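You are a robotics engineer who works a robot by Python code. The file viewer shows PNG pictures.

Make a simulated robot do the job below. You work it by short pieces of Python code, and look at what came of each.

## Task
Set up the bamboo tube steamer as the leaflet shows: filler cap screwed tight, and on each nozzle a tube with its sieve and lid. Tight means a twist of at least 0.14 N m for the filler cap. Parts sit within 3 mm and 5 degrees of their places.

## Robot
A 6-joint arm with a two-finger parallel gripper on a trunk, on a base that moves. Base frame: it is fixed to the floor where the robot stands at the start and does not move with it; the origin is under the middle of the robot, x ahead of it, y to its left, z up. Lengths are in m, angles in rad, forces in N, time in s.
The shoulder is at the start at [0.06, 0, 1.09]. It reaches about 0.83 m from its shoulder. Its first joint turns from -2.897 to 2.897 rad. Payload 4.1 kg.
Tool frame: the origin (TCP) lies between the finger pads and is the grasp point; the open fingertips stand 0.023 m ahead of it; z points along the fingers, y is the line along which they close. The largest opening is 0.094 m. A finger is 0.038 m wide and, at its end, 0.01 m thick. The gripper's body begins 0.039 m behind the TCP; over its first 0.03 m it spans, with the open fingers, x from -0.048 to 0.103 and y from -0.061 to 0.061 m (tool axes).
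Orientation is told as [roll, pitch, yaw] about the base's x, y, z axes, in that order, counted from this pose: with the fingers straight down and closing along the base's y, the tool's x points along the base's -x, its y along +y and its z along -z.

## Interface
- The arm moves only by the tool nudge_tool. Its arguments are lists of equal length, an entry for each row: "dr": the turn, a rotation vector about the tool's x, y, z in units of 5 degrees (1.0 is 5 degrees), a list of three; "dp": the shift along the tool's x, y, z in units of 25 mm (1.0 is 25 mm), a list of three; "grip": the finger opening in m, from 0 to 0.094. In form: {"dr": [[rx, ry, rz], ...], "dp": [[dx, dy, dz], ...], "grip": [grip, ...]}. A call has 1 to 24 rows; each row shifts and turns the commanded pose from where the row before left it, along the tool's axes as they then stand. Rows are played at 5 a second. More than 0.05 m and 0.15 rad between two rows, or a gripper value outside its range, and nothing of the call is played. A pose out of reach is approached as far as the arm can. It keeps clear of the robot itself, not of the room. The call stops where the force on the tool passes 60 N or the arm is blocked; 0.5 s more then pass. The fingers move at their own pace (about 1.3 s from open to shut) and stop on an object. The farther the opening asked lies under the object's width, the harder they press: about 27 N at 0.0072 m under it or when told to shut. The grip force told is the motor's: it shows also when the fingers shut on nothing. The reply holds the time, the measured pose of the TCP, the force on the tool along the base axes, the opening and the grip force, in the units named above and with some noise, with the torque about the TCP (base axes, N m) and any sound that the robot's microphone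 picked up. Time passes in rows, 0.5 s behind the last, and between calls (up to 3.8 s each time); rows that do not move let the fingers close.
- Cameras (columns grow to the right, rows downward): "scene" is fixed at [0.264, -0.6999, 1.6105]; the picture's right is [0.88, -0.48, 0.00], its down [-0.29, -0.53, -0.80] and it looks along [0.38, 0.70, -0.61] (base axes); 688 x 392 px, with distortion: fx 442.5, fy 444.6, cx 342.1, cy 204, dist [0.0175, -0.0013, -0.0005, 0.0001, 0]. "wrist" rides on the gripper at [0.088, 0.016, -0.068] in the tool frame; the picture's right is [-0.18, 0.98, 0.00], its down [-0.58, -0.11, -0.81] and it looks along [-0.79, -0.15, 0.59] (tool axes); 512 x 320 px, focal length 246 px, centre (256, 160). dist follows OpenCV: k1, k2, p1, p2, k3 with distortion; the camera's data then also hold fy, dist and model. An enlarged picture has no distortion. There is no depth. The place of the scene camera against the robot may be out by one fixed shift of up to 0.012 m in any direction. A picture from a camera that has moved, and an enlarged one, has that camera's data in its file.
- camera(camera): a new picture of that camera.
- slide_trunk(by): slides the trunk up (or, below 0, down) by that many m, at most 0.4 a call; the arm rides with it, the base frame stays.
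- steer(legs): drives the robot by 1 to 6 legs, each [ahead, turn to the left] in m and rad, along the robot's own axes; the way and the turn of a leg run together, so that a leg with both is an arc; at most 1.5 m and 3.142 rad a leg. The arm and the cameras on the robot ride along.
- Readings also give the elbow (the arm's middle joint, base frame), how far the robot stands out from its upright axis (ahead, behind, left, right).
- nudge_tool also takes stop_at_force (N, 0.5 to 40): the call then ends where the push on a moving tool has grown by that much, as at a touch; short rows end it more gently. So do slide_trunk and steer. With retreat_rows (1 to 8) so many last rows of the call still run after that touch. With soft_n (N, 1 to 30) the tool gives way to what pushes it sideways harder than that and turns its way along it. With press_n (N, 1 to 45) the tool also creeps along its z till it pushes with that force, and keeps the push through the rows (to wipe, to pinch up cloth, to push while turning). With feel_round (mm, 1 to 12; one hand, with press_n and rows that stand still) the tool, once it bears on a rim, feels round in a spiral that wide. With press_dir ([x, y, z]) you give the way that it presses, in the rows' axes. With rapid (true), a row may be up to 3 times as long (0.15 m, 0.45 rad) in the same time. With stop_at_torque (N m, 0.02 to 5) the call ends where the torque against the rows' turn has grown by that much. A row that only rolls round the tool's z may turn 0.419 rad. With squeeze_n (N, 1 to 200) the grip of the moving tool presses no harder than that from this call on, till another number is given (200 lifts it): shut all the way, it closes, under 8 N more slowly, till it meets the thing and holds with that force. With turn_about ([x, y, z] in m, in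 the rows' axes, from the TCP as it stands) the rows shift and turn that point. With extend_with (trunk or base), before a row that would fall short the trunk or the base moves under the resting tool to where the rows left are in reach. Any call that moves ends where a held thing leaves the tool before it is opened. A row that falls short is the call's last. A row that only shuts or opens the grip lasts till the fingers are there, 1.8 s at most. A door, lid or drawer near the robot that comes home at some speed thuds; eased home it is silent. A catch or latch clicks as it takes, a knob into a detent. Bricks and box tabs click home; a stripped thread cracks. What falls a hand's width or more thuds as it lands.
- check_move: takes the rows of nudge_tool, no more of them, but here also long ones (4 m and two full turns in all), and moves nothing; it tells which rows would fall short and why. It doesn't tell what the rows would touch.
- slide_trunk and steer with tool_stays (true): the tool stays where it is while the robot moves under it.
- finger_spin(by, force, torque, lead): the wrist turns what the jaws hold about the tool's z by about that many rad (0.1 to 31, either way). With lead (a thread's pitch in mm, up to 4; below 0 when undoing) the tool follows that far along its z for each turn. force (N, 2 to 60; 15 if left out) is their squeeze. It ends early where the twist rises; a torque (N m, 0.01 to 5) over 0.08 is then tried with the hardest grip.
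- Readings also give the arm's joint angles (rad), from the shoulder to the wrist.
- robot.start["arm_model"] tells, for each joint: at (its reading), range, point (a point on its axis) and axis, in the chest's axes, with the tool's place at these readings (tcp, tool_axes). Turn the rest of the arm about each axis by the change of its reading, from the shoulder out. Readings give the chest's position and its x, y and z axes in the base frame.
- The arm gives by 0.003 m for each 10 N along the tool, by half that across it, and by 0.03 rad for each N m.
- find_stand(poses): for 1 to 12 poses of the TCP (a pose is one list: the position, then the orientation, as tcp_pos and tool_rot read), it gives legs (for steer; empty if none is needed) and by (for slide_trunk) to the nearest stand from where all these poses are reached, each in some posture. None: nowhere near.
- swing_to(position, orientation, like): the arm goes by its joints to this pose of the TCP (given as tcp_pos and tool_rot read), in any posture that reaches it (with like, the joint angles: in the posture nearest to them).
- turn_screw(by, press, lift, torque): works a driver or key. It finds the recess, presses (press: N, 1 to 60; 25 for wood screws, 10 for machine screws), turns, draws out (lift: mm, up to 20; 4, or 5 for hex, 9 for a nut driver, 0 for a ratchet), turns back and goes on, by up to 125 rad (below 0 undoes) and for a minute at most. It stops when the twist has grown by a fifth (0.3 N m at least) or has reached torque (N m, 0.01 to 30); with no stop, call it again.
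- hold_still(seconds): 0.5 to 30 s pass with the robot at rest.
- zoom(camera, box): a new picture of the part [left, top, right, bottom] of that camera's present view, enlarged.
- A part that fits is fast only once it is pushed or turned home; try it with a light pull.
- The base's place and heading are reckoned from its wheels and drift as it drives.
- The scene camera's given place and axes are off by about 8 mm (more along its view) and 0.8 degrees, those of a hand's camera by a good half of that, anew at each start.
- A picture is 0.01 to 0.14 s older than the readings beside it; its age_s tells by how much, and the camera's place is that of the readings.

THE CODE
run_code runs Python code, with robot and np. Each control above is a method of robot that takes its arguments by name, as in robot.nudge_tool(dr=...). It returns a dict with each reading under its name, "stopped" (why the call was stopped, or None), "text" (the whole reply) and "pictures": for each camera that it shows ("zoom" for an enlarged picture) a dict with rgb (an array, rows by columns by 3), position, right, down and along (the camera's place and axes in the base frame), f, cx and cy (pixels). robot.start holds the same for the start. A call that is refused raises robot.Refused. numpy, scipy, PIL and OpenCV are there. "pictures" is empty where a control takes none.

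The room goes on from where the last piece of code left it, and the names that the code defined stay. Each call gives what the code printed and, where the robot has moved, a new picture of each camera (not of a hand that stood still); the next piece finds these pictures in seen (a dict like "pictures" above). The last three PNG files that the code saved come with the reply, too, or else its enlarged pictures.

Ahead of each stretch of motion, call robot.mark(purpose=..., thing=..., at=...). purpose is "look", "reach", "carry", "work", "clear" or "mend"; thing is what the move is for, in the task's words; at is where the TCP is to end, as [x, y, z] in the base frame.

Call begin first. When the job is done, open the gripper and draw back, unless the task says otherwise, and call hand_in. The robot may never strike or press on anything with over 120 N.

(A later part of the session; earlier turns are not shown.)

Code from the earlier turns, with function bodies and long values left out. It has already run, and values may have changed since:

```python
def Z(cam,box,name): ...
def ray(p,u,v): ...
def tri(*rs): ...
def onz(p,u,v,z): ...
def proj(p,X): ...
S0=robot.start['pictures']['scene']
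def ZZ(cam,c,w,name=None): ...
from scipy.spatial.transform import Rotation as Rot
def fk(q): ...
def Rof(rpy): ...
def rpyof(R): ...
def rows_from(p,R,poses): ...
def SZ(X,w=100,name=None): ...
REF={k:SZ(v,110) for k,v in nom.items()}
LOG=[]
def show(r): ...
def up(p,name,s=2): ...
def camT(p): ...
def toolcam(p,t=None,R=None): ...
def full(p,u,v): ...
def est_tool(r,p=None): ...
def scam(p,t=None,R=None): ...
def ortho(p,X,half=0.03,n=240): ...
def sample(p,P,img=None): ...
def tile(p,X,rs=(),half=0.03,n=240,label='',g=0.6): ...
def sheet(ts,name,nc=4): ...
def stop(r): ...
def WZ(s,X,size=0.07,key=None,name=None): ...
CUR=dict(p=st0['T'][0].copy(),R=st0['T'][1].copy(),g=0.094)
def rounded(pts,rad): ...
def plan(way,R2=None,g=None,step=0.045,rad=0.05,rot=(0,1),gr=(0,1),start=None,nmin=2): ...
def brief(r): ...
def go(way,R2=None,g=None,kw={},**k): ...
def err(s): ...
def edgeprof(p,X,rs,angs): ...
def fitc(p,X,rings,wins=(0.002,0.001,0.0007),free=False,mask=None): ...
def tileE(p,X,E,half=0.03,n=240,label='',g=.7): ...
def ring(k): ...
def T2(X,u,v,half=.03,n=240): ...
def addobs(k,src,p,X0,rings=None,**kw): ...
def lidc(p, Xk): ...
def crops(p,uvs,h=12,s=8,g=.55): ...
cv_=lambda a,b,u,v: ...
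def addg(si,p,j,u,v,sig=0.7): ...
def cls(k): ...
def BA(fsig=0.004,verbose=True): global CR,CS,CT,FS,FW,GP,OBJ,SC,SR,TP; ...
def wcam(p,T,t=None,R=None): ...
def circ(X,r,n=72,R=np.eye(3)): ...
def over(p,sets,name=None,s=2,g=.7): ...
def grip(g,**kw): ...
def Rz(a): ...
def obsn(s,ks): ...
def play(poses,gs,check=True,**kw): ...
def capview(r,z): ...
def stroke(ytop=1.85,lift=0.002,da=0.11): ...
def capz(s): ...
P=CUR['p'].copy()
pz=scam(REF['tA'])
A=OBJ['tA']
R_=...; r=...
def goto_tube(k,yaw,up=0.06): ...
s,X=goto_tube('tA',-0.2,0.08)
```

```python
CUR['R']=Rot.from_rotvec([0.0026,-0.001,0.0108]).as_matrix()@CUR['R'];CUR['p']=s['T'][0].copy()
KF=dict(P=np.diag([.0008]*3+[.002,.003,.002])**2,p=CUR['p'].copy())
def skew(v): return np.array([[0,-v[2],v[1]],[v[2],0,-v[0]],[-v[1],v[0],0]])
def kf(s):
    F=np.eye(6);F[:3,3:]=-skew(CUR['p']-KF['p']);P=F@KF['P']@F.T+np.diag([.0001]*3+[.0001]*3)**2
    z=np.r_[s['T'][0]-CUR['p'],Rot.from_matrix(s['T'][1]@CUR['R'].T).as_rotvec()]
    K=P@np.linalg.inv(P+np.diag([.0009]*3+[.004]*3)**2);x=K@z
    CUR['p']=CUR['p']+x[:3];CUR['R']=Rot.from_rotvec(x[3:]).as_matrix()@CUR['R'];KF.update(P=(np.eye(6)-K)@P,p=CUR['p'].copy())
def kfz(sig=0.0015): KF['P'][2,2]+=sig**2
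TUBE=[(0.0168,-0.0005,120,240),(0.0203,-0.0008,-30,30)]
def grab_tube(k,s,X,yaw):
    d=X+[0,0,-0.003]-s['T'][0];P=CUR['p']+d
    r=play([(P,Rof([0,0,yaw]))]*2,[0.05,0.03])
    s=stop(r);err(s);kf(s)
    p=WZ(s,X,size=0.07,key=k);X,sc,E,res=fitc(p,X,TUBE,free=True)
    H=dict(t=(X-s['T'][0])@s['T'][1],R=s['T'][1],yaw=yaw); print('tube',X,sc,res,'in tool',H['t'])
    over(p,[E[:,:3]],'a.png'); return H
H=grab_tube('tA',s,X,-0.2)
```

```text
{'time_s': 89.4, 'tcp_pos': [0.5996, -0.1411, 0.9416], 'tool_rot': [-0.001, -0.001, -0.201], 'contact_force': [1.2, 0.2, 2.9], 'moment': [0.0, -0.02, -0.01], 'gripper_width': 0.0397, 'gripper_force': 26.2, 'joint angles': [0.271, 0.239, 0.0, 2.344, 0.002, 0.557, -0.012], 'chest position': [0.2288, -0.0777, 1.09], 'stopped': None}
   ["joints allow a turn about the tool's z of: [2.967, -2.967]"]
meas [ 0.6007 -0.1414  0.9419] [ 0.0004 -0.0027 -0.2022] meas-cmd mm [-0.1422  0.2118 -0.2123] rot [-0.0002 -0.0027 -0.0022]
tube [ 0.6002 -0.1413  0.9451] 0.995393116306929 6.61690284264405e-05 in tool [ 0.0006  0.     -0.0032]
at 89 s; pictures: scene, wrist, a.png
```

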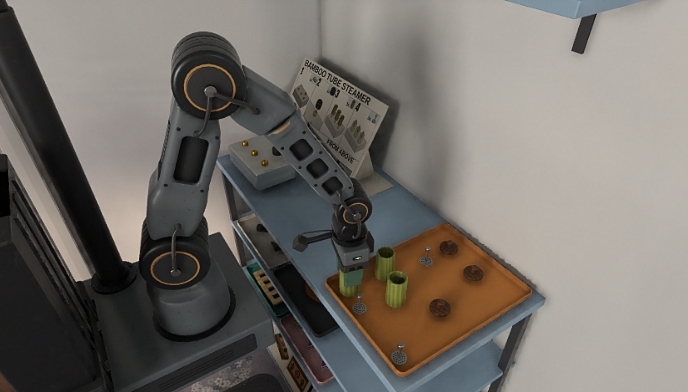

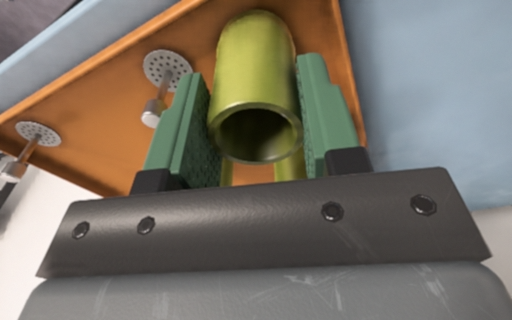

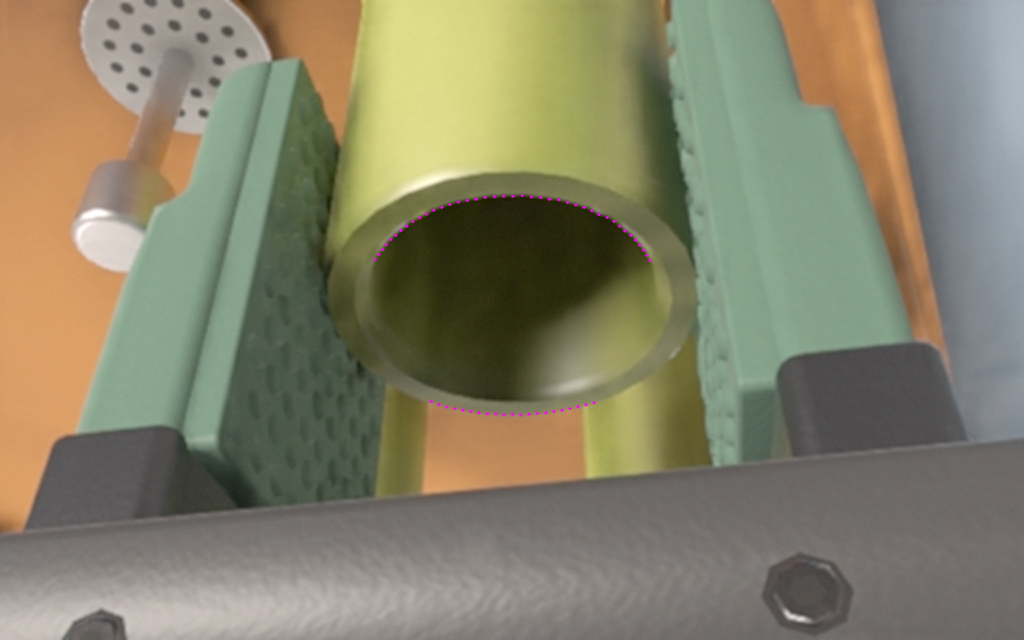

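```python
HT=0.0705;ZB=0.9333
def tubeview(s,H,n):
    T=s['T'];top=T[0]+T[1]@H['t'];ax=T[1]@H['R'].T@[0,0,1];bot=top-ax*HT
    s['sg']=ZZ('scene',proj(scam(S0),(top+bot)/2+[0,0,0.005]),100);ps=scam(s['sg'])
    sets=[circ(top,0.0168,36),circ(bot,0.0200,48),np.vstack([circ(OBJ[k],0.003,12) for k in('n1','n2','n3')]),circ(np.r_[OBJ[n][:2],ZB],0.010,24),circ(np.r_[OBJ['fil'][:2],0.9533],0.0135,24)]
    over(ps,sets,'b.png',g=.6)
    p=wcam(ZZ('wrist',(215,95),300),T);s['z']['held']=p;over(p,sets,'a.png')
    print('bottom - nozzle mm',1000*(bot-OBJ[n]),'axis',ax); return top,bot
def carry_tube(H,n,yaw):
    R2=Rz(yaw-H['yaw'])@H['R'];P=OBJ[n]+[0,0,0.005+HT]-R2@H['t']
    robot.mark(purpose='carry',thing='tube',at=(P-[0,0,0.017]).tolist())
    r=go([np.r_[CUR['p'][:2],1.05],np.r_[P[:2],1.055],P],R2,rad=[0.06,0.08],rot=(.15,.85),step=0.048)
    s=stop(r);err(s);kf(s);tubeview(s,H,n);return s
s=carry_tube(H,'n1',1.0)
```

```text
{'time_s': 90.6, 'tcp_pos': [0.5979, -0.0853, 1.0495], 'tool_rot': [-0.005, -0.004, -0.117], 'contact_force': [0.0, 0.1, -0.1], 'moment': [0.03, -0.01, 0.02], 'gripper_width': 0.03, 'gripper_force': 0.0, 'joint angles': [0.094, -0.049, 0.0, 2.276, -0.005, 0.911, 0.086], 'chest position': [0.2286, -0.0775, 1.09], 'stopped': 'stopped in row 5: the held thing left the tool; the commanded pose is now the measured one'}
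   ["joints allow a turn about the tool's z of: [2.793, -2.967]", 'stopped in row 5: the held thing left the tool; the commanded pose is now the measured one']
meas [ 0.5991 -0.0854  1.0506] [-0.003  -0.0049 -0.1192] meas-cmd mm [0. 0. 0.] rot [0. 0. 0.]
bottom - nozzle mm [  22.5573 -555.3684   37.9338] axis [-0.0018  0.0036  1.    ]
at 91 s; pictures: scene, wrist, b.png, a.png
```

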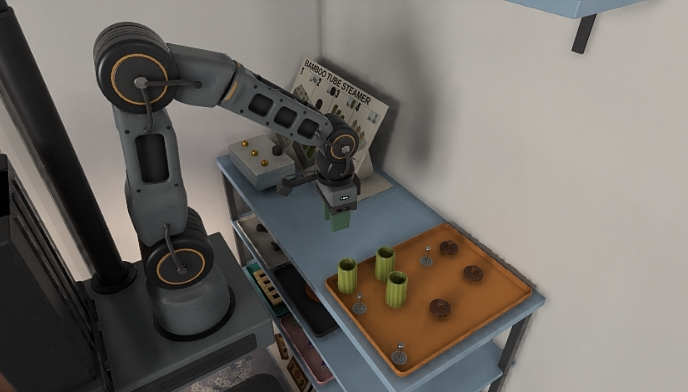

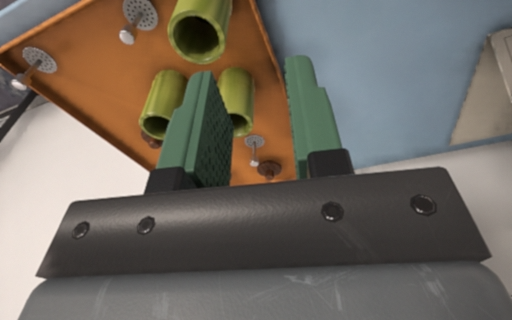

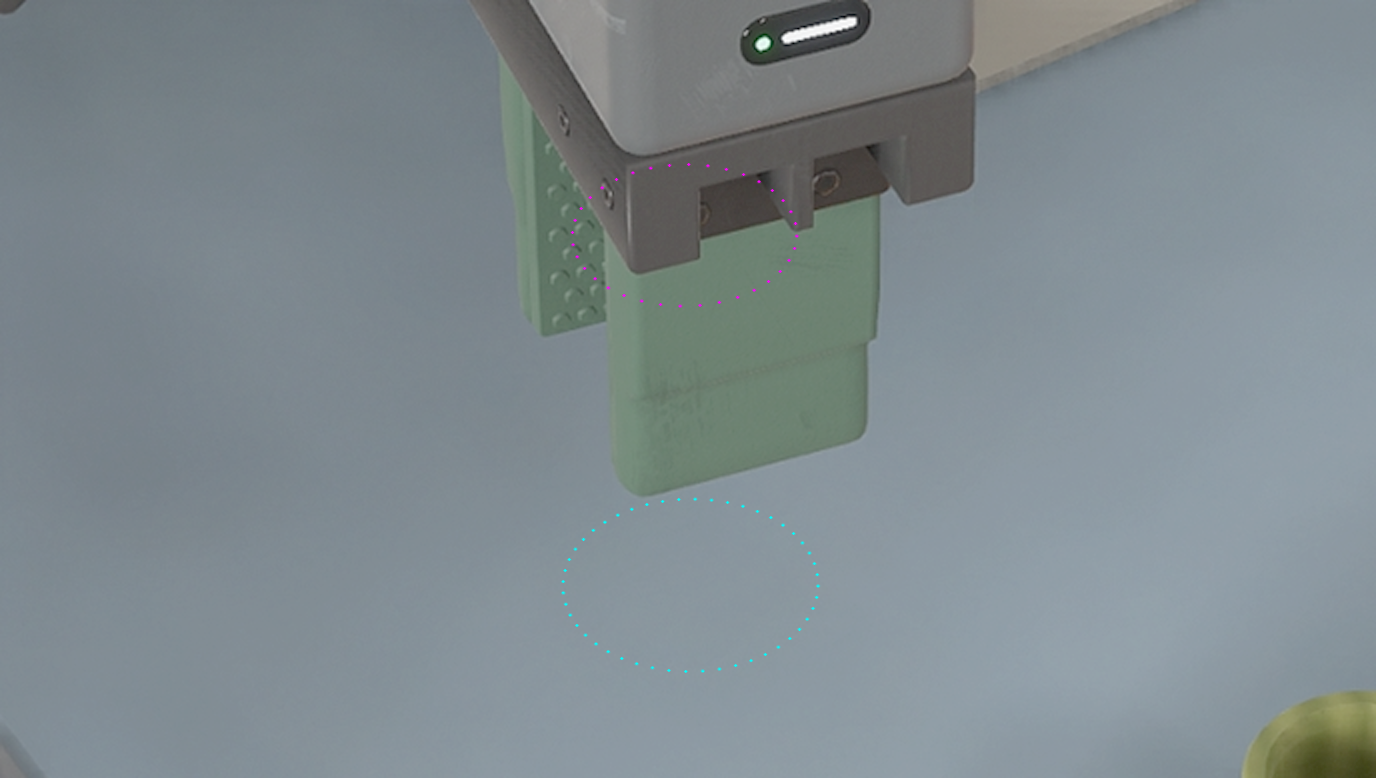

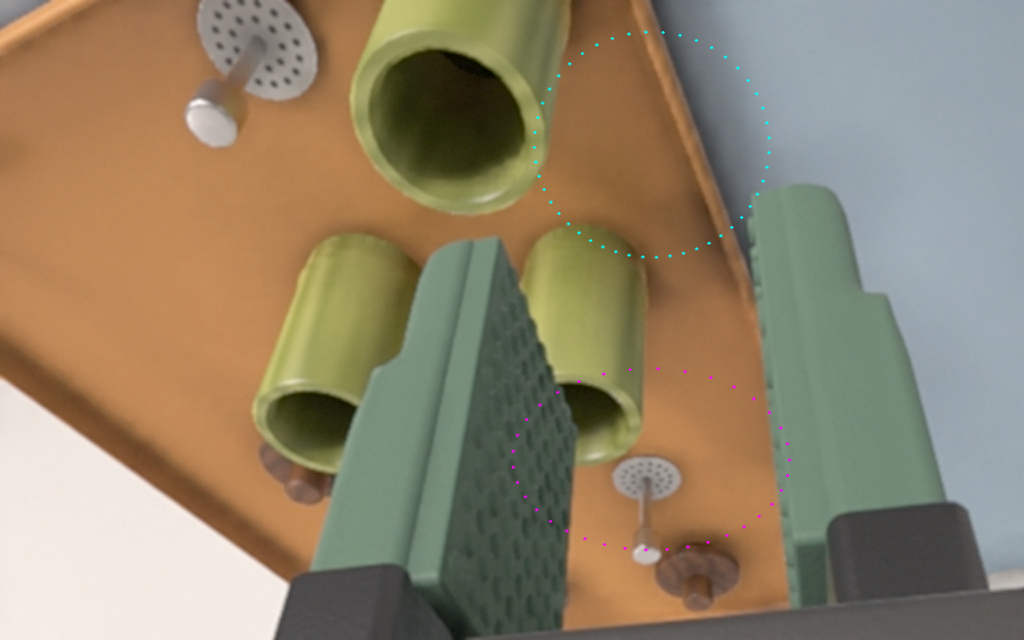

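```python
sdrop=s
def scan(keys,name='a.png',win=(0.003,0.002,0.001,0.0007)):
    tl=[];out={}
    for k in keys:
        p=scam(ZZ('scene',proj(scam(S0),OBJ[k]),100))
        rg=[(a*CS[cls(k)],b,c,d) for a,b,c,d in ring(k)]
        try:
            X,sc,E,res=fitc(p,OBJ[k],rg,wins=win);out[k]=X;print(k,X,((X-OBJ[k])*1000).round(1),round(res*1000,2));tl.append(tileE(p,X,E,label=k))
        except Exception as e: print(k,'fail',e);tl.append(tile(p,OBJ[k],label=k))
    sheet(tl,name);return out
out=scan(['tA','tB','tC','s1','s2','s3','l1','l2'],win=(0.006,0.004,0.002,0.001,0.0007))
pz=scam(ZZ('scene',proj(scam(S0),OBJ['tA']-[0,0,.03]),100));A=out['tA']
over(pz,[circ(A,0.0168),circ(A-[0,0,.001],0.0203),circ(np.r_[A[:2],0.8745],0.020)],'b.png')
p=WZ(s,A,size=0.07,key='tA');X,sc,E,res=fitc(p,A,[(0.0168,-0.0005,120,240),(0.0203,-0.0008,-80,80)],free=True);print(X,sc);over(p,[E[:,:3]],'c.png',g=.45);print(LOG[-1][1]['text'])
```

```text
tA [ 0.6013 -0.1351  0.9451] [0.2 5.9 0. ] 0.26
tB [ 0.6931 -0.1405  0.9451] [-0.1  0.   0. ] 0.08
tC [ 0.6736 -0.2142  0.9451] [-0.3  0.1  0. ] 0.15
s1 [ 0.594  -0.1976  0.877 ] [ 0.1 -0.   0. ] 0.05
s2 [ 0.6014 -0.3346  0.877 ] [0.1 0.1 0. ] 0.05
s3 [ 0.8018 -0.153   0.877 ] [-0.2 -0.   0. ] 0.03
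l1 [ 0.7398 -0.2819  0.8868] [0.2 0.3 0. ] 0.04
l2 [ 0.8674 -0.2401  0.8868] [-0.1  0.1  0. ] 0.04
[ 0.6014 -0.132   0.9451] 0.9932735856977954
time_s: 90.6
tcp_pos: [0.5979, -0.0853, 1.0495]
tool_rot: [-0.005, -0.004, -0.117]
contact_force: [0.0, 0.1, -0.1]
moment: [0.03, -0.01, 0.02]
gripper_width: 0.03
gripper_force: 0.0
joint angles: [0.094, -0.049, 0.0, 2.276, -0.005, 0.911, 0.086]
elbow: [0.3087, -0.0726, 1.4038]
joints allow a turn about the tool's z of: [2.793, -2.967]
trunk travel left (down, up): [-0.52, 0.07]
robot x, y, heading: [0.2297, -0.0791, 0.058]
stands out: [0.419, 0.264, 0.276, 0.268]
chest position: [0.2286, -0.0775, 1.09]
chest axes: [[0.9984, 0.057, 0.0002], [-0.057, 0.9984, -0.0003], [-0.0002, 0.0003, 1.0]]
stopped in row 5: the held thing left the tool; the commanded pose is now the measured one
at 91 s; pictures: a.png, b.png, c.png
```

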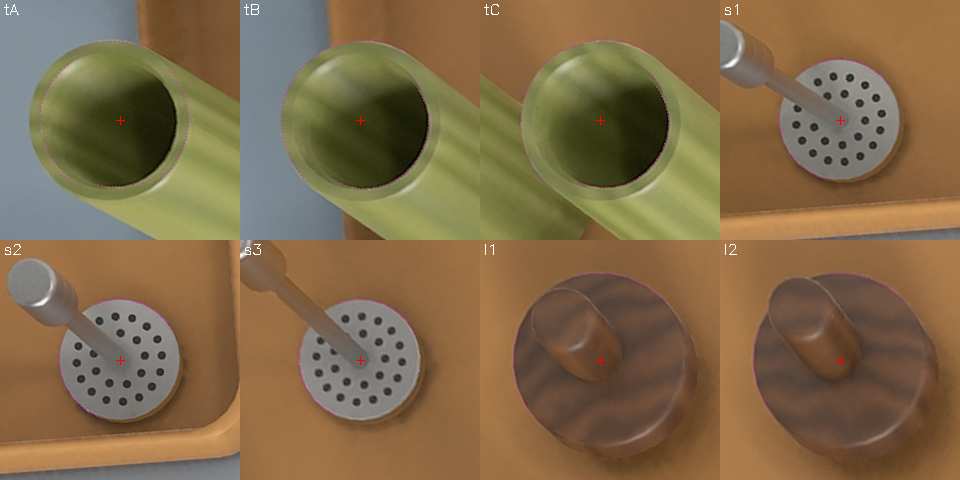

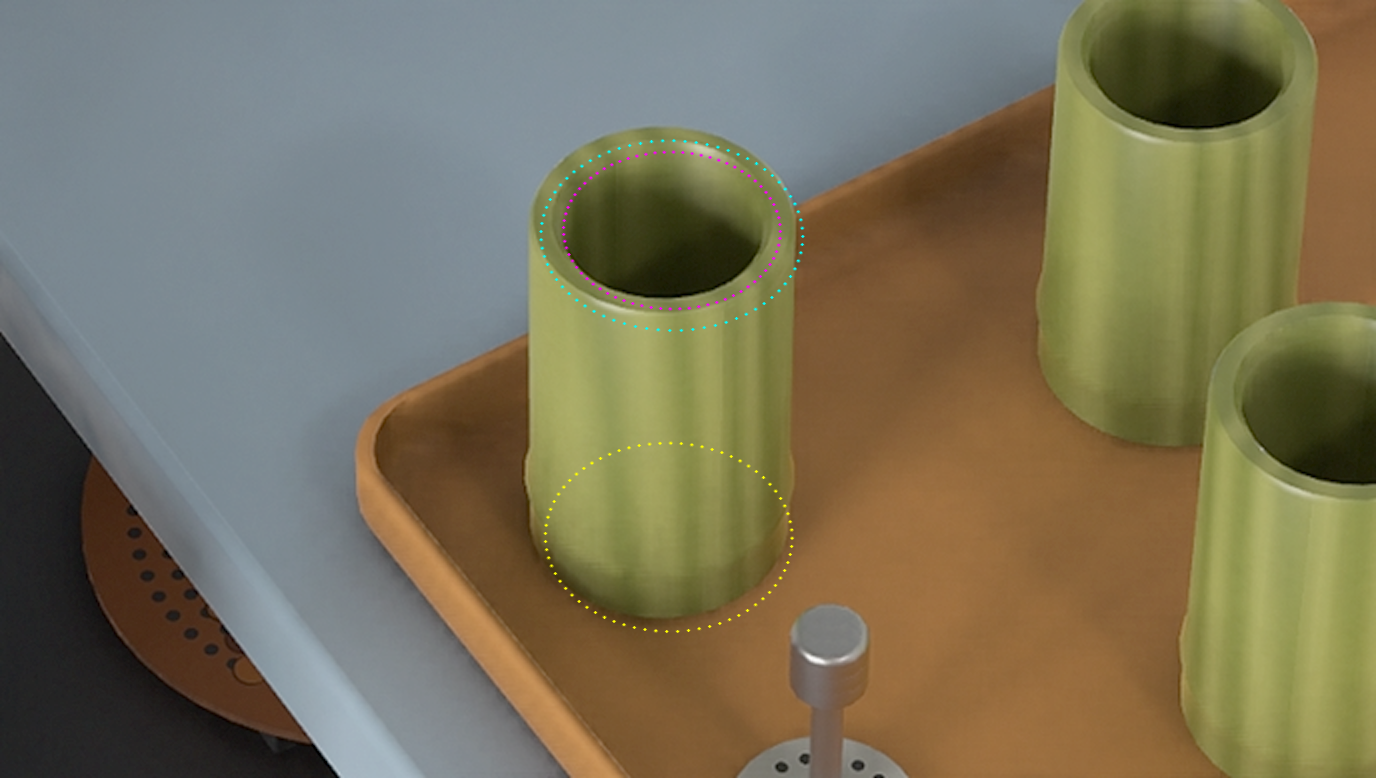

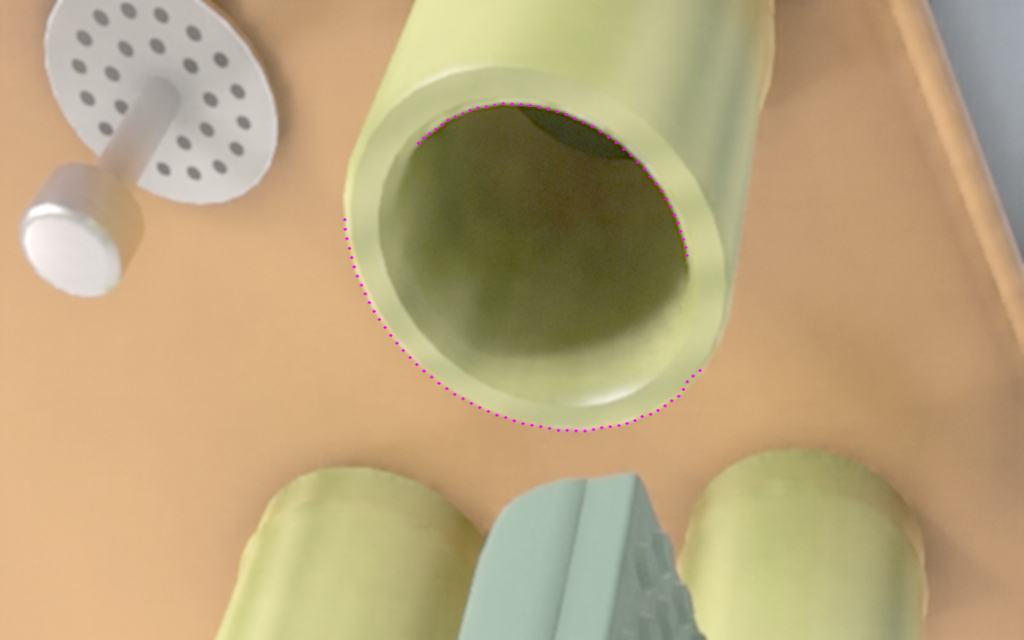

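```python
OBJ['tA']=X.copy()
KF.update(P=np.diag([.0008]*3+[.001]*3)**2,p=CUR['p'].copy())
Pg=X+[0,0,-0.006]
robot.mark(purpose='mend',thing='tube',at=Pg.tolist())
r=go([np.r_[Pg[:2],1.02],Pg],Rof([0,0,-0.15]),0.058,rad=0.035,rot=(0,.5),gr=(0,.1),step=0.028)
s=stop(r);err(s);kf(s)
p=WZ(s,X,size=0.07,key='tA');X,sc,E,res=fitc(p,X,TUBE,free=True);t_=(X-s['T'][0])@s['T'][1];print(X,sc,t_)
def closeon(k,X,yaw):
    r=grip(0.0)
    s=stop(r);err(s)
    p=WZ(s,X,size=0.07,key=k);X,sc,E,res=fitc(p,X,TUBE,free=True)
    H=dict(t=(X-s['T'][0])@s['T'][1],R=s['T'][1],yaw=yaw); print('tube',X,sc,res,'in tool',H['t'])
    over(p,[E[:,:3]],'a.png'); return H
if np.abs(t_[:2]).max()<0.003:
    H=closeon('tA',X,-0.15)
    robot.mark(purpose='carry',thing='tube',at=[0.576,0.47,0.998])
    r=go([CUR['p']+[0,0,0.018]],step=0.008)
    s=stop(r);top=s['T'][0]+s['T'][1]@H['t']
    p=WZ(s,top,size=0.07);X,sc,E,res=fitc(p,top,TUBE,free=True);print('after lift',(X-top)*1000,sc);over(p,[E[:,:3]],'b.png')
```

```text
{'time_s': 92.6, 'tcp_pos': [0.6007, -0.1318, 0.94], 'tool_rot': [0.0, 0.002, -0.145], 'contact_force': [-0.4, 0.8, 0.3], 'moment': [0.0, 0.01, 0.02], 'gripper_width': 0.0579, 'gripper_force': 0.0, 'joint angles': [0.241, 0.246, 0.0, 2.347, 0.0, 0.55, -0.04], 'chest position': [0.229, -0.0778, 1.09], 'stopped': None}
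   ["joints allow a turn about the tool's z of: [2.967, -2.967]"]
meas [ 0.6018 -0.132   0.94  ] [ 0.0009  0.     -0.1458] meas-cmd mm [0.4253 0.0149 0.9273] rot [ 0.0009 -0.0001  0.0042]
[ 0.6011 -0.1318  0.9451] 0.9368495444543902 [ 0.0007  0.0001 -0.0051]
{'time_s': 93.9, 'tcp_pos': [0.6005, -0.1317, 0.9401], 'tool_rot': [0.0, 0.0, -0.153], 'contact_force': [-0.1, 0.3, -0.4], 'moment': [0.0, -0.04, 0.0], 'gripper_width': 0.0396, 'gripper_force': 26.9, 'joint angles': [0.241, 0.246, 0.0, 2.347, 0.0, 0.548, -0.031], 'chest position': [0.2288, -0.0777, 1.09], 'stopped': None}
   ['mean force: [0.08, -0.02, 0.19]', "joints allow a turn about the tool's z of: [2.967, -2.967]"]
meas [ 0.6012 -0.1318  0.9402] [ 0.0001 -0.0009 -0.1525] meas-cmd mm [-0.3643  0.2211  0.6724] rot [-0.0001 -0.0009 -0.0027]
tube [ 0.6006 -0.1316  0.9451] 0.9336405868250043 6.960002878736438e-05 in tool [ 0.0006  0.0001 -0.0049]
{'time_s': 95.0, 'tcp_pos': [0.6013, -0.1335, 0.9564], 'tool_rot': [0.0, 0.0, -0.153], 'contact_force': [1.0, 0.0, -0.4], 'moment': [-0.02, 0.01, -0.01], 'gripper_width': 0.0396, 'gripper_force': 26.8, 'joint angles': [0.243, 0.195, 0.0, 2.339, 0.0, 0.609, -0.033], 'chest position': [0.2288, -0.0776, 1.09], 'stopped': None}
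   ["joints allow a turn about the tool's z of: [2.967, -2.967]"]
after lift [-0.0528  0.0029  0.    ] 0.9322098912776999
at 95 s; pictures: scene, wrist, a.png, b.png
```

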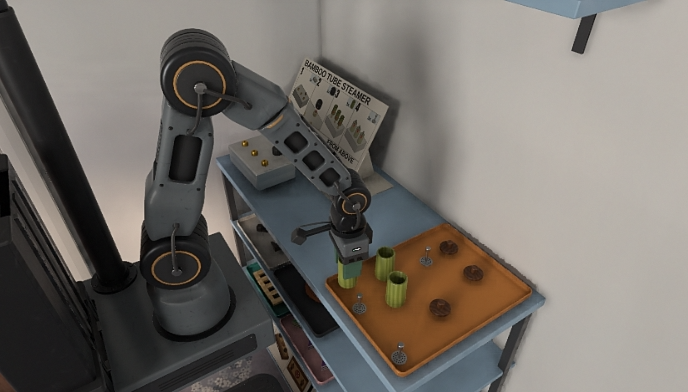

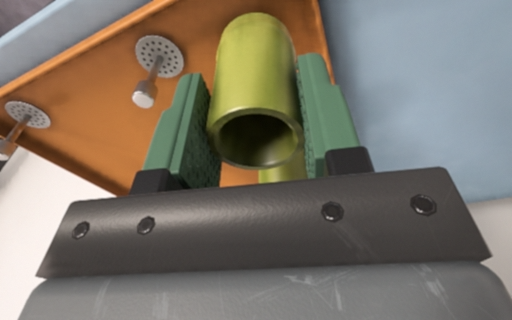

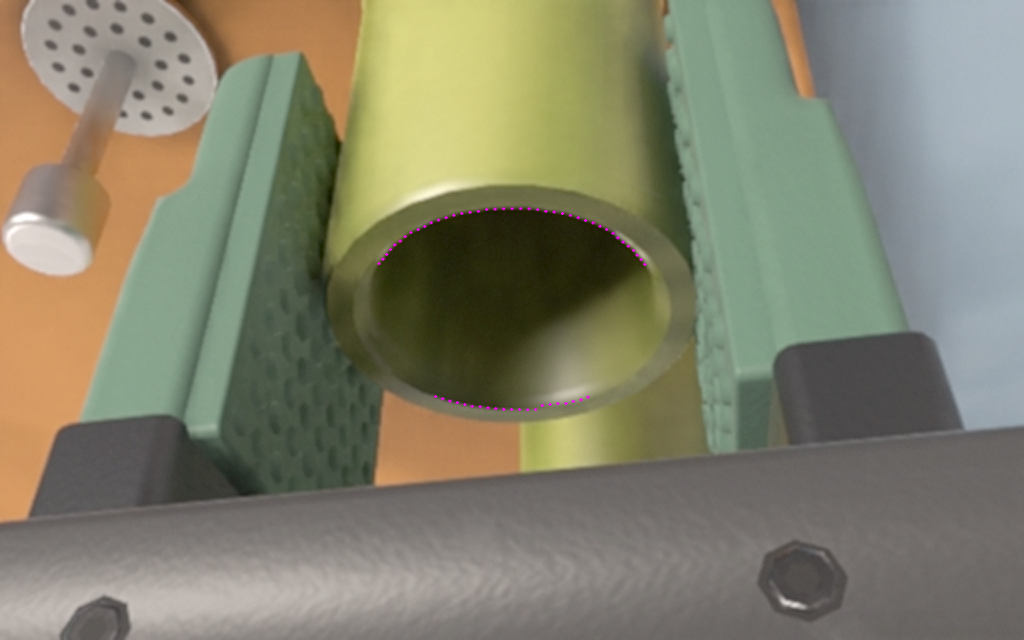

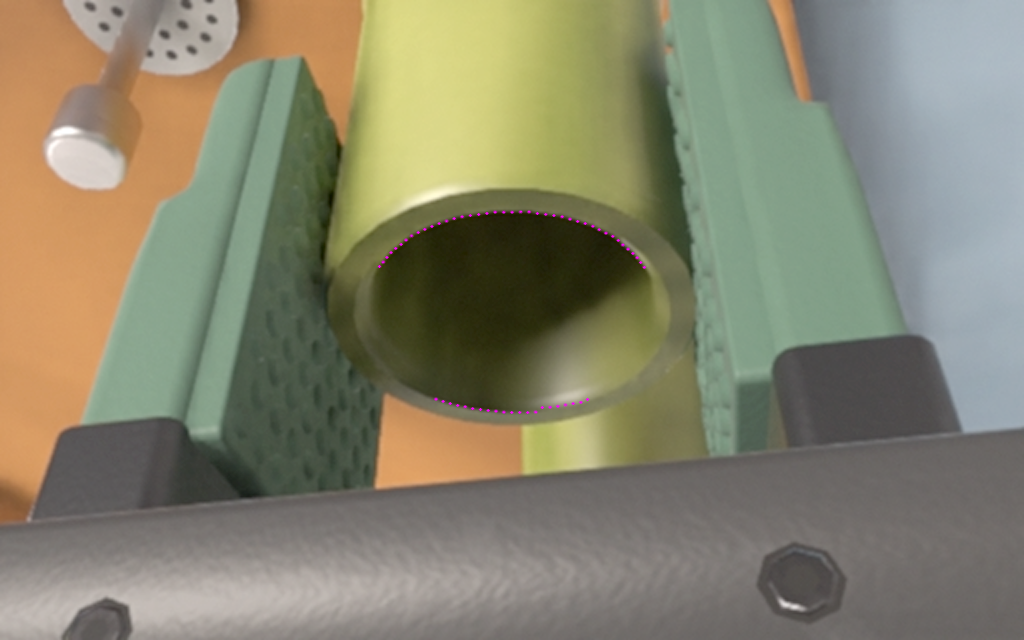

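```python
def fittube(p,X,w0=0.003):
    X,sc,E,res=fitc(p,X,[(0.0167,-0.0005,115,245)],wins=(w0,0.0015,0.0007))
    return fitc(p,X,[(0.0167,-0.0005,115,245),(0.0202,-0.0008,-30,30)],wins=(0.001,0.0007),free=True)
X,sc,E,res=fittube(p,top);H['t']=(X-s['T'][0])@s['T'][1];print(H['t'],sc)
def carry_tube(H,n,yaw):
    R2=Rz(yaw-H['yaw'])@H['R'];P=OBJ[n]+[0,0,0.005+HT]-R2@H['t']
    robot.mark(purpose='carry',thing='tube',at=(P-[0,0,0.017]).tolist())
    r=go([np.r_[CUR['p'][:2],1.03],np.r_[P[:2],1.05],P],R2,rad=[0.05,0.07],rot=(.12,.85),step=0.038)
    s=stop(r);err(s);kf(s)
    top=s['T'][0]+s['T'][1]@H['t'];p=WZ(s,top,size=0.07);X,sc,E,res=fittube(p,top);print('slip mm',(X-top)*1000,sc)
    tubeview(s,H,n);return s
s=carry_tube(H,'n1',1.0)
```

```text
[-0.0008 -0.0001 -0.0049] 1.0175997078740806
{'time_s': 99.6, 'tcp_pos': [0.5733, 0.4687, 1.0133], 'tool_rot': [-0.004, 0.004, 0.999], 'contact_force': [-0.1, 0.7, -0.7], 'moment': [-0.03, -0.01, 0.02], 'gripper_width': 0.0396, 'gripper_force': 26.8, 'joint angles': [-1.03, 0.967, 0.0, 0.852, -0.002, 1.326, 0.087], 'chest position': [0.2288, -0.0775, 1.09], 'stopped': None}
   ["joints allow a turn about the tool's z of: [2.793, -2.967]"]
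meas [0.5737 0.4684 1.0143] [-0.0036  0.0025  0.999 ] meas-cmd mm [-1.9228 -0.8682 -1.6904] rot [-0.0048 -0.0013  0.0015]
slip mm [ 0.0765 -0.1659  0.    ] 1.0118051070526173
bottom - nozzle mm [-1.8415 -1.1847  3.3082] axis [-0.0013  0.0048  1.    ]
at 100 s; pictures: scene, wrist, b.png, a.png
```

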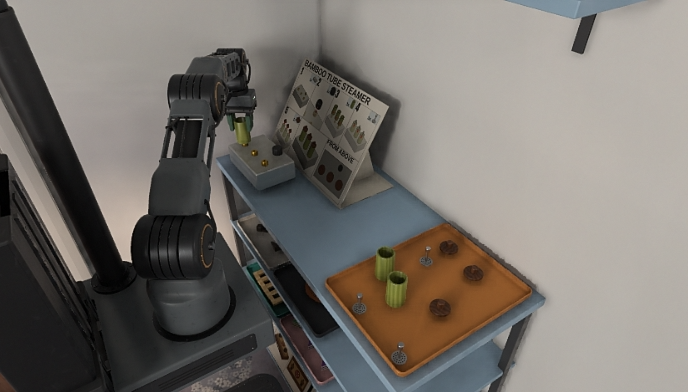

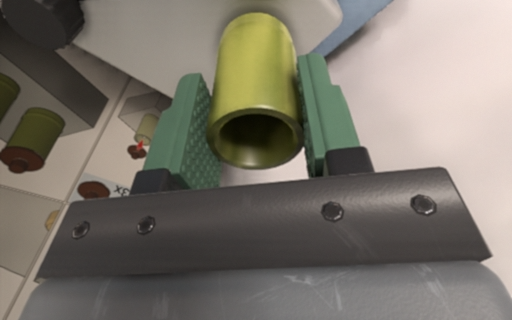

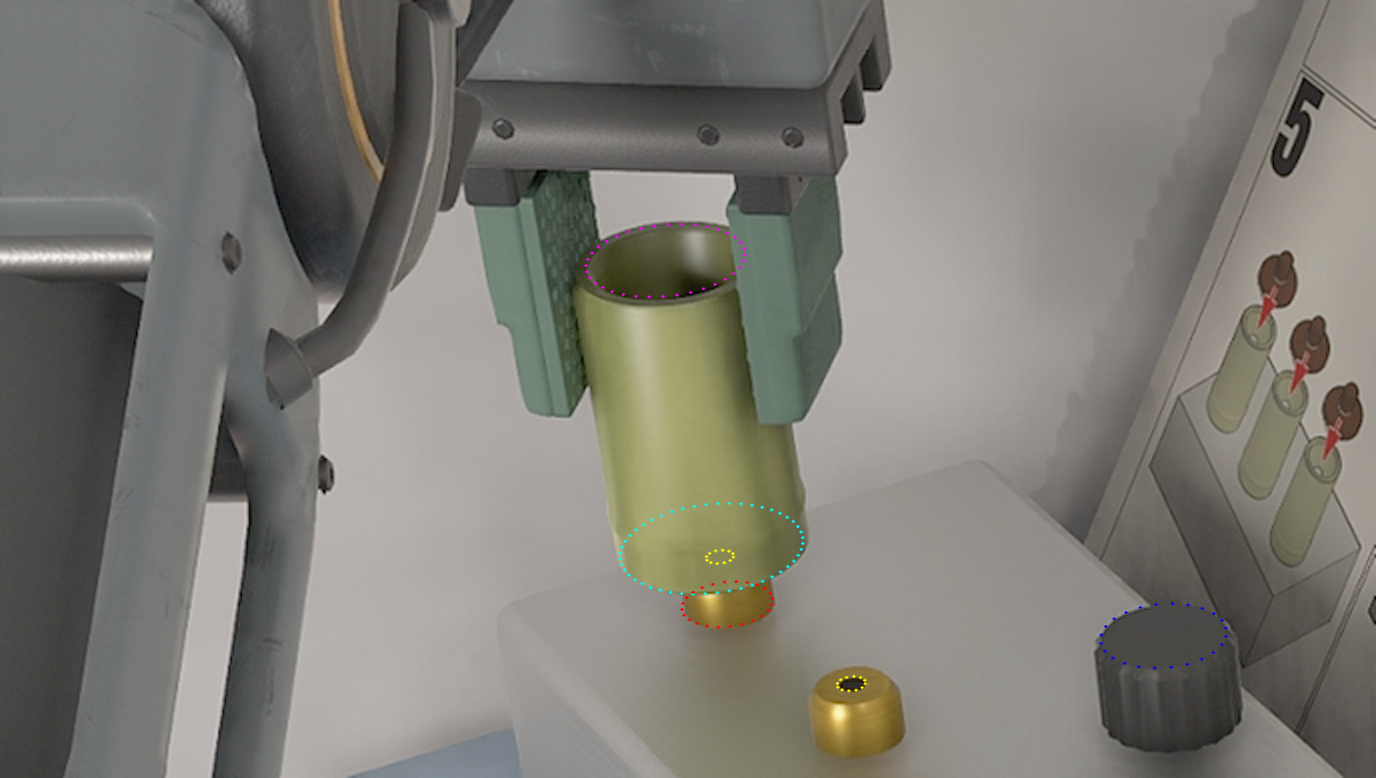

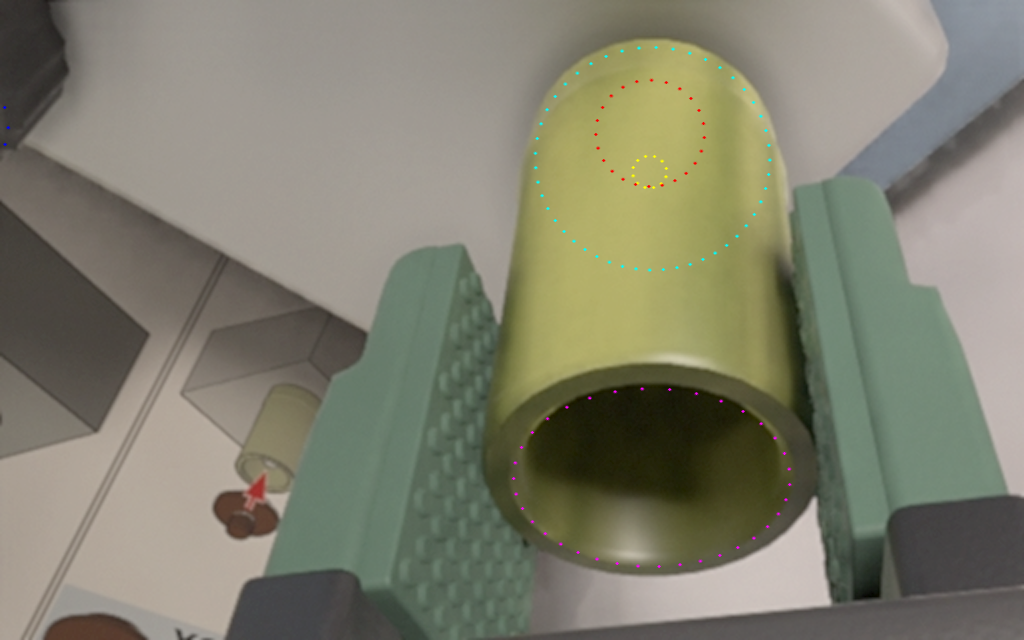

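```python
H['t']=np.array([-0.0002,-0.0001,-0.0054])
def lower(dxy,dz,first=0.002,f=4,step=0.003):
    P=CUR['p']+[dxy[0],dxy[1],-first];n=int(np.ceil((dz-first)/step))
    poses=[(P,CUR['R'])]+[(P-[0,0,(dz-first)*(i+1)/n],CUR['R']) for i in range(n)]
    r=play(poses,[CUR['g']]*len(poses),stop_at_force=f)
    if r['stopped']: kfz()
    return r
T=s['T'];bot=T[0]+T[1]@H['t']-T[1]@H['R'].T@[0,0,HT];d=OBJ['n1']-bot;print(d)
r=lower(d,bot[2]-ZB+0.002)
s=stop(r);top,bot=tubeview(s,H,'n1')
```

```text
[ 0.0022  0.0017 -0.0038]
{'time_s': 101.8, 'tcp_pos': [0.5763, 0.4706, 0.9974], 'tool_rot': [-0.002, 0.004, 0.999], 'contact_force': [-0.7, 0.3, 0.1], 'moment': [0.03, 0.07, 0.0], 'gripper_width': 0.0396, 'gripper_force': 26.6, 'joint angles': [-1.026, 1.0, 0.0, 0.84, -0.002, 1.306, 0.084], 'chest position': [0.2287, -0.0776, 1.09], 'stopped': "stopped in row 7: the force on the tool changed by as much as was asked; the commanded pose now lies on the row's line, as far along as the tool got"}
   ["joints allow a turn about the tool's z of: [2.793, -2.967]", "stopped in row 7: the force on the tool changed by as much as was asked; the commanded pose now lies on the row's line, as far along as the tool got"]
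bottom - nozzle mm [  0.7072   0.5586 -12.5672] axis [0.0007 0.0034 1.    ]
at 102 s; pictures: scene, wrist, b.png, a.png
```

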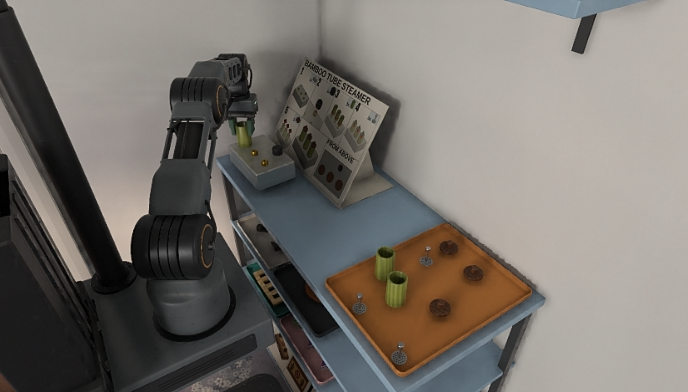

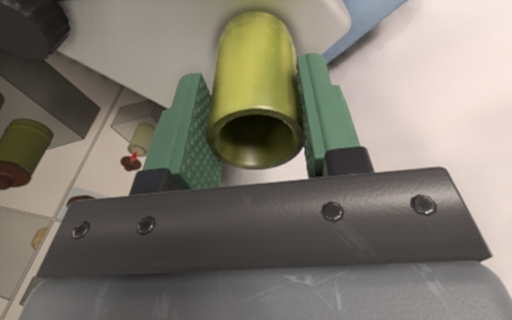

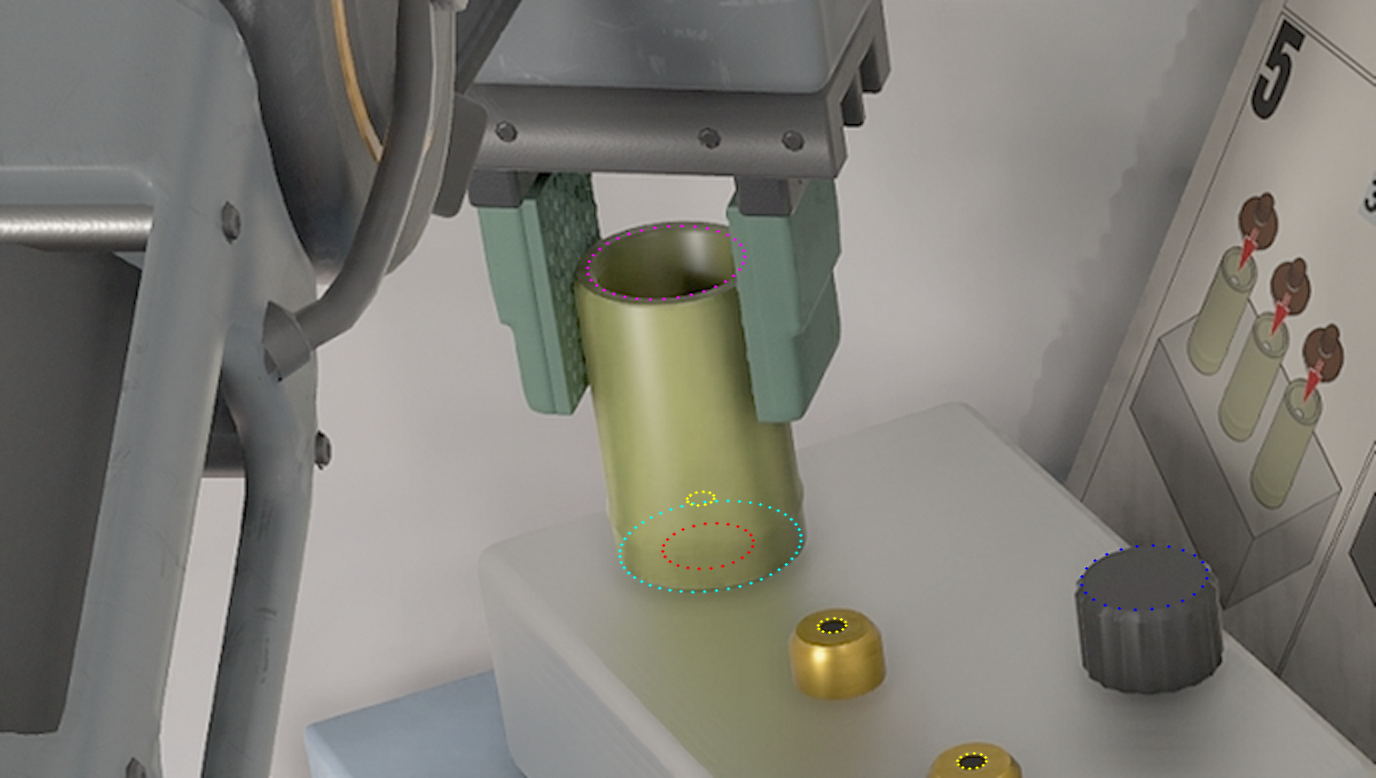

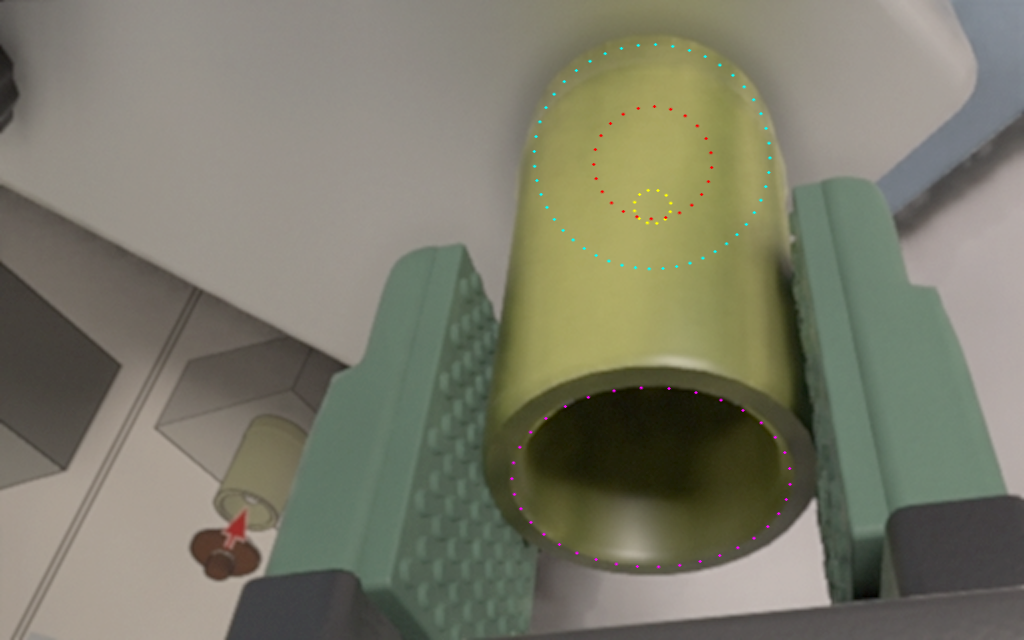

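```python
def goto_tube(k,yaw,up=0.065):
    A=OBJ[k];Pg=A+[0,0,-0.005]
    robot.mark(purpose='reach',thing='tube',at=Pg.tolist())
    z=CUR['p'][2]+up
    r=go([np.r_[CUR['p'][:2],z],np.r_[Pg[:2],1.045],Pg],Rof([0,0,yaw]),0.056,rad=[up-0.03,0.06],rot=(.1,.8),gr=(.1,.2),step=0.048)
    s=stop(r);err(s);kf(s)
    p=WZ(s,A,size=0.07,key=k);X,sc,E,res=fittube(p,A);t_=(X-s['T'][0])@s['T'][1]
    print('tube',X,sc,res,'in tool',t_); over(p,[E[:,:3]],'a.png')
    return s,X,t_
def closeon(k,X,yaw):
    r=grip(0.0)
    s=stop(r);err(s)
    p=WZ(s,X,size=0.07,key=k);X,sc,E,res=fittube(p,X)
    X=X+0.6*(p['position']-X)*(1-1.003/sc)
    H=dict(t=(X-s['T'][0])@s['T'][1],R=s['T'][1],yaw=yaw); print('tube',X,sc,res,'in tool',H['t'])
    over(p,[E[:,:3]],'a.png'); return H
def boxview(name='b.png',extra=[]):
    p=scam(ZZ('scene',proj(scam(S0),[0.595,0.40,0.975]),125))
    over(p,[np.vstack([circ(np.r_[OBJ[n][:2],ZB+HT],0.0168,24) for n in('n1','n2','n3')]),np.vstack([circ(np.r_[OBJ[n][:2],ZB],0.0205,24) for n in('n1','n2','n3')]),circ(np.r_[OBJ['fil'][:2],0.9533],0.0135,24)]+extra,name,g=.6);return p
robot.mark(purpose='clear',thing='tube',at=(CUR['p']+[0,0,0.05]).tolist())
grip(0.052)
s,X,t_=goto_tube('tB',-0.1)
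if np.abs(t_[:2]).max()<0.003: H=closeon('tB',X,-0.1)
pb1=boxview()
```

```text
{'time_s': 102.6, 'tcp_pos': [0.5781, 0.4712, 0.9965], 'tool_rot': [-0.002, 0.004, 0.999], 'contact_force': [-0.3, -0.1, 0.2], 'moment': [0.01, -0.03, 0.01], 'gripper_width': 0.0514, 'gripper_force': 0.1, 'joint angles': [-1.025, 1.0, 0.0, 0.84, -0.002, 1.307, 0.082], 'chest position': [0.2288, -0.0775, 1.09], 'stopped': None}
   ['mean force: [-0.94, -0.2, 0.5]', "joints allow a turn about the tool's z of: [2.793, -2.967]"]
{'time_s': 106.9, 'tcp_pos': [0.6918, -0.1425, 0.9413], 'tool_rot': [-0.003, -0.001, -0.103], 'contact_force': [0.7, 0.0, -0.4], 'moment': [0.0, 0.02, -0.01], 'gripper_width': 0.0553, 'gripper_force': 0.2, 'joint angles': [0.223, 0.45, 0.0, 2.007, -0.003, 0.684, -0.061], 'chest position': [0.2288, -0.0777, 1.09], 'stopped': None}
   ["joints allow a turn about the tool's z of: [2.967, -2.967]"]
meas [ 0.6925 -0.1422  0.9414] [-0.0017 -0.0019 -0.1022] meas-cmd mm [-0.6658 -1.631   1.2789] rot [-0.0019 -0.0017 -0.0022]
tube [ 0.6929 -0.1406  0.9451] 1.0135494972674532 8.058940527317163e-05 in tool [-0.0003  0.0016 -0.0037]
{'time_s': 108.1, 'tcp_pos': [0.6915, -0.1425, 0.9413], 'tool_rot': [-0.003, -0.001, -0.103], 'contact_force': [-1.2, 1.0, 0.3], 'moment': [0.02, -0.01, -0.02], 'gripper_width': 0.0414, 'gripper_force': 27.4, 'joint angles': [0.223, 0.45, 0.0, 2.009, -0.002, 0.682, -0.063], 'chest position': [0.2288, -0.0777, 1.09], 'stopped': None}
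   ['mean force: [-0.05, -0.3, 0.23]', "joints allow a turn about the tool's z of: [2.967, -2.967]"]
meas [ 0.6922 -0.1422  0.9413] [-0.0015 -0.0022 -0.1022] meas-cmd mm [-0.7366 -1.1836  0.2708] rot [-0.0015 -0.0019 -0.0019]
tube [ 0.6922 -0.1422  0.9455] 1.0129718983459322 7.467771141509719e-05 in tool [-0.     -0.     -0.0041]
at 108 s; pictures: scene, wrist, a.png, b.png
```

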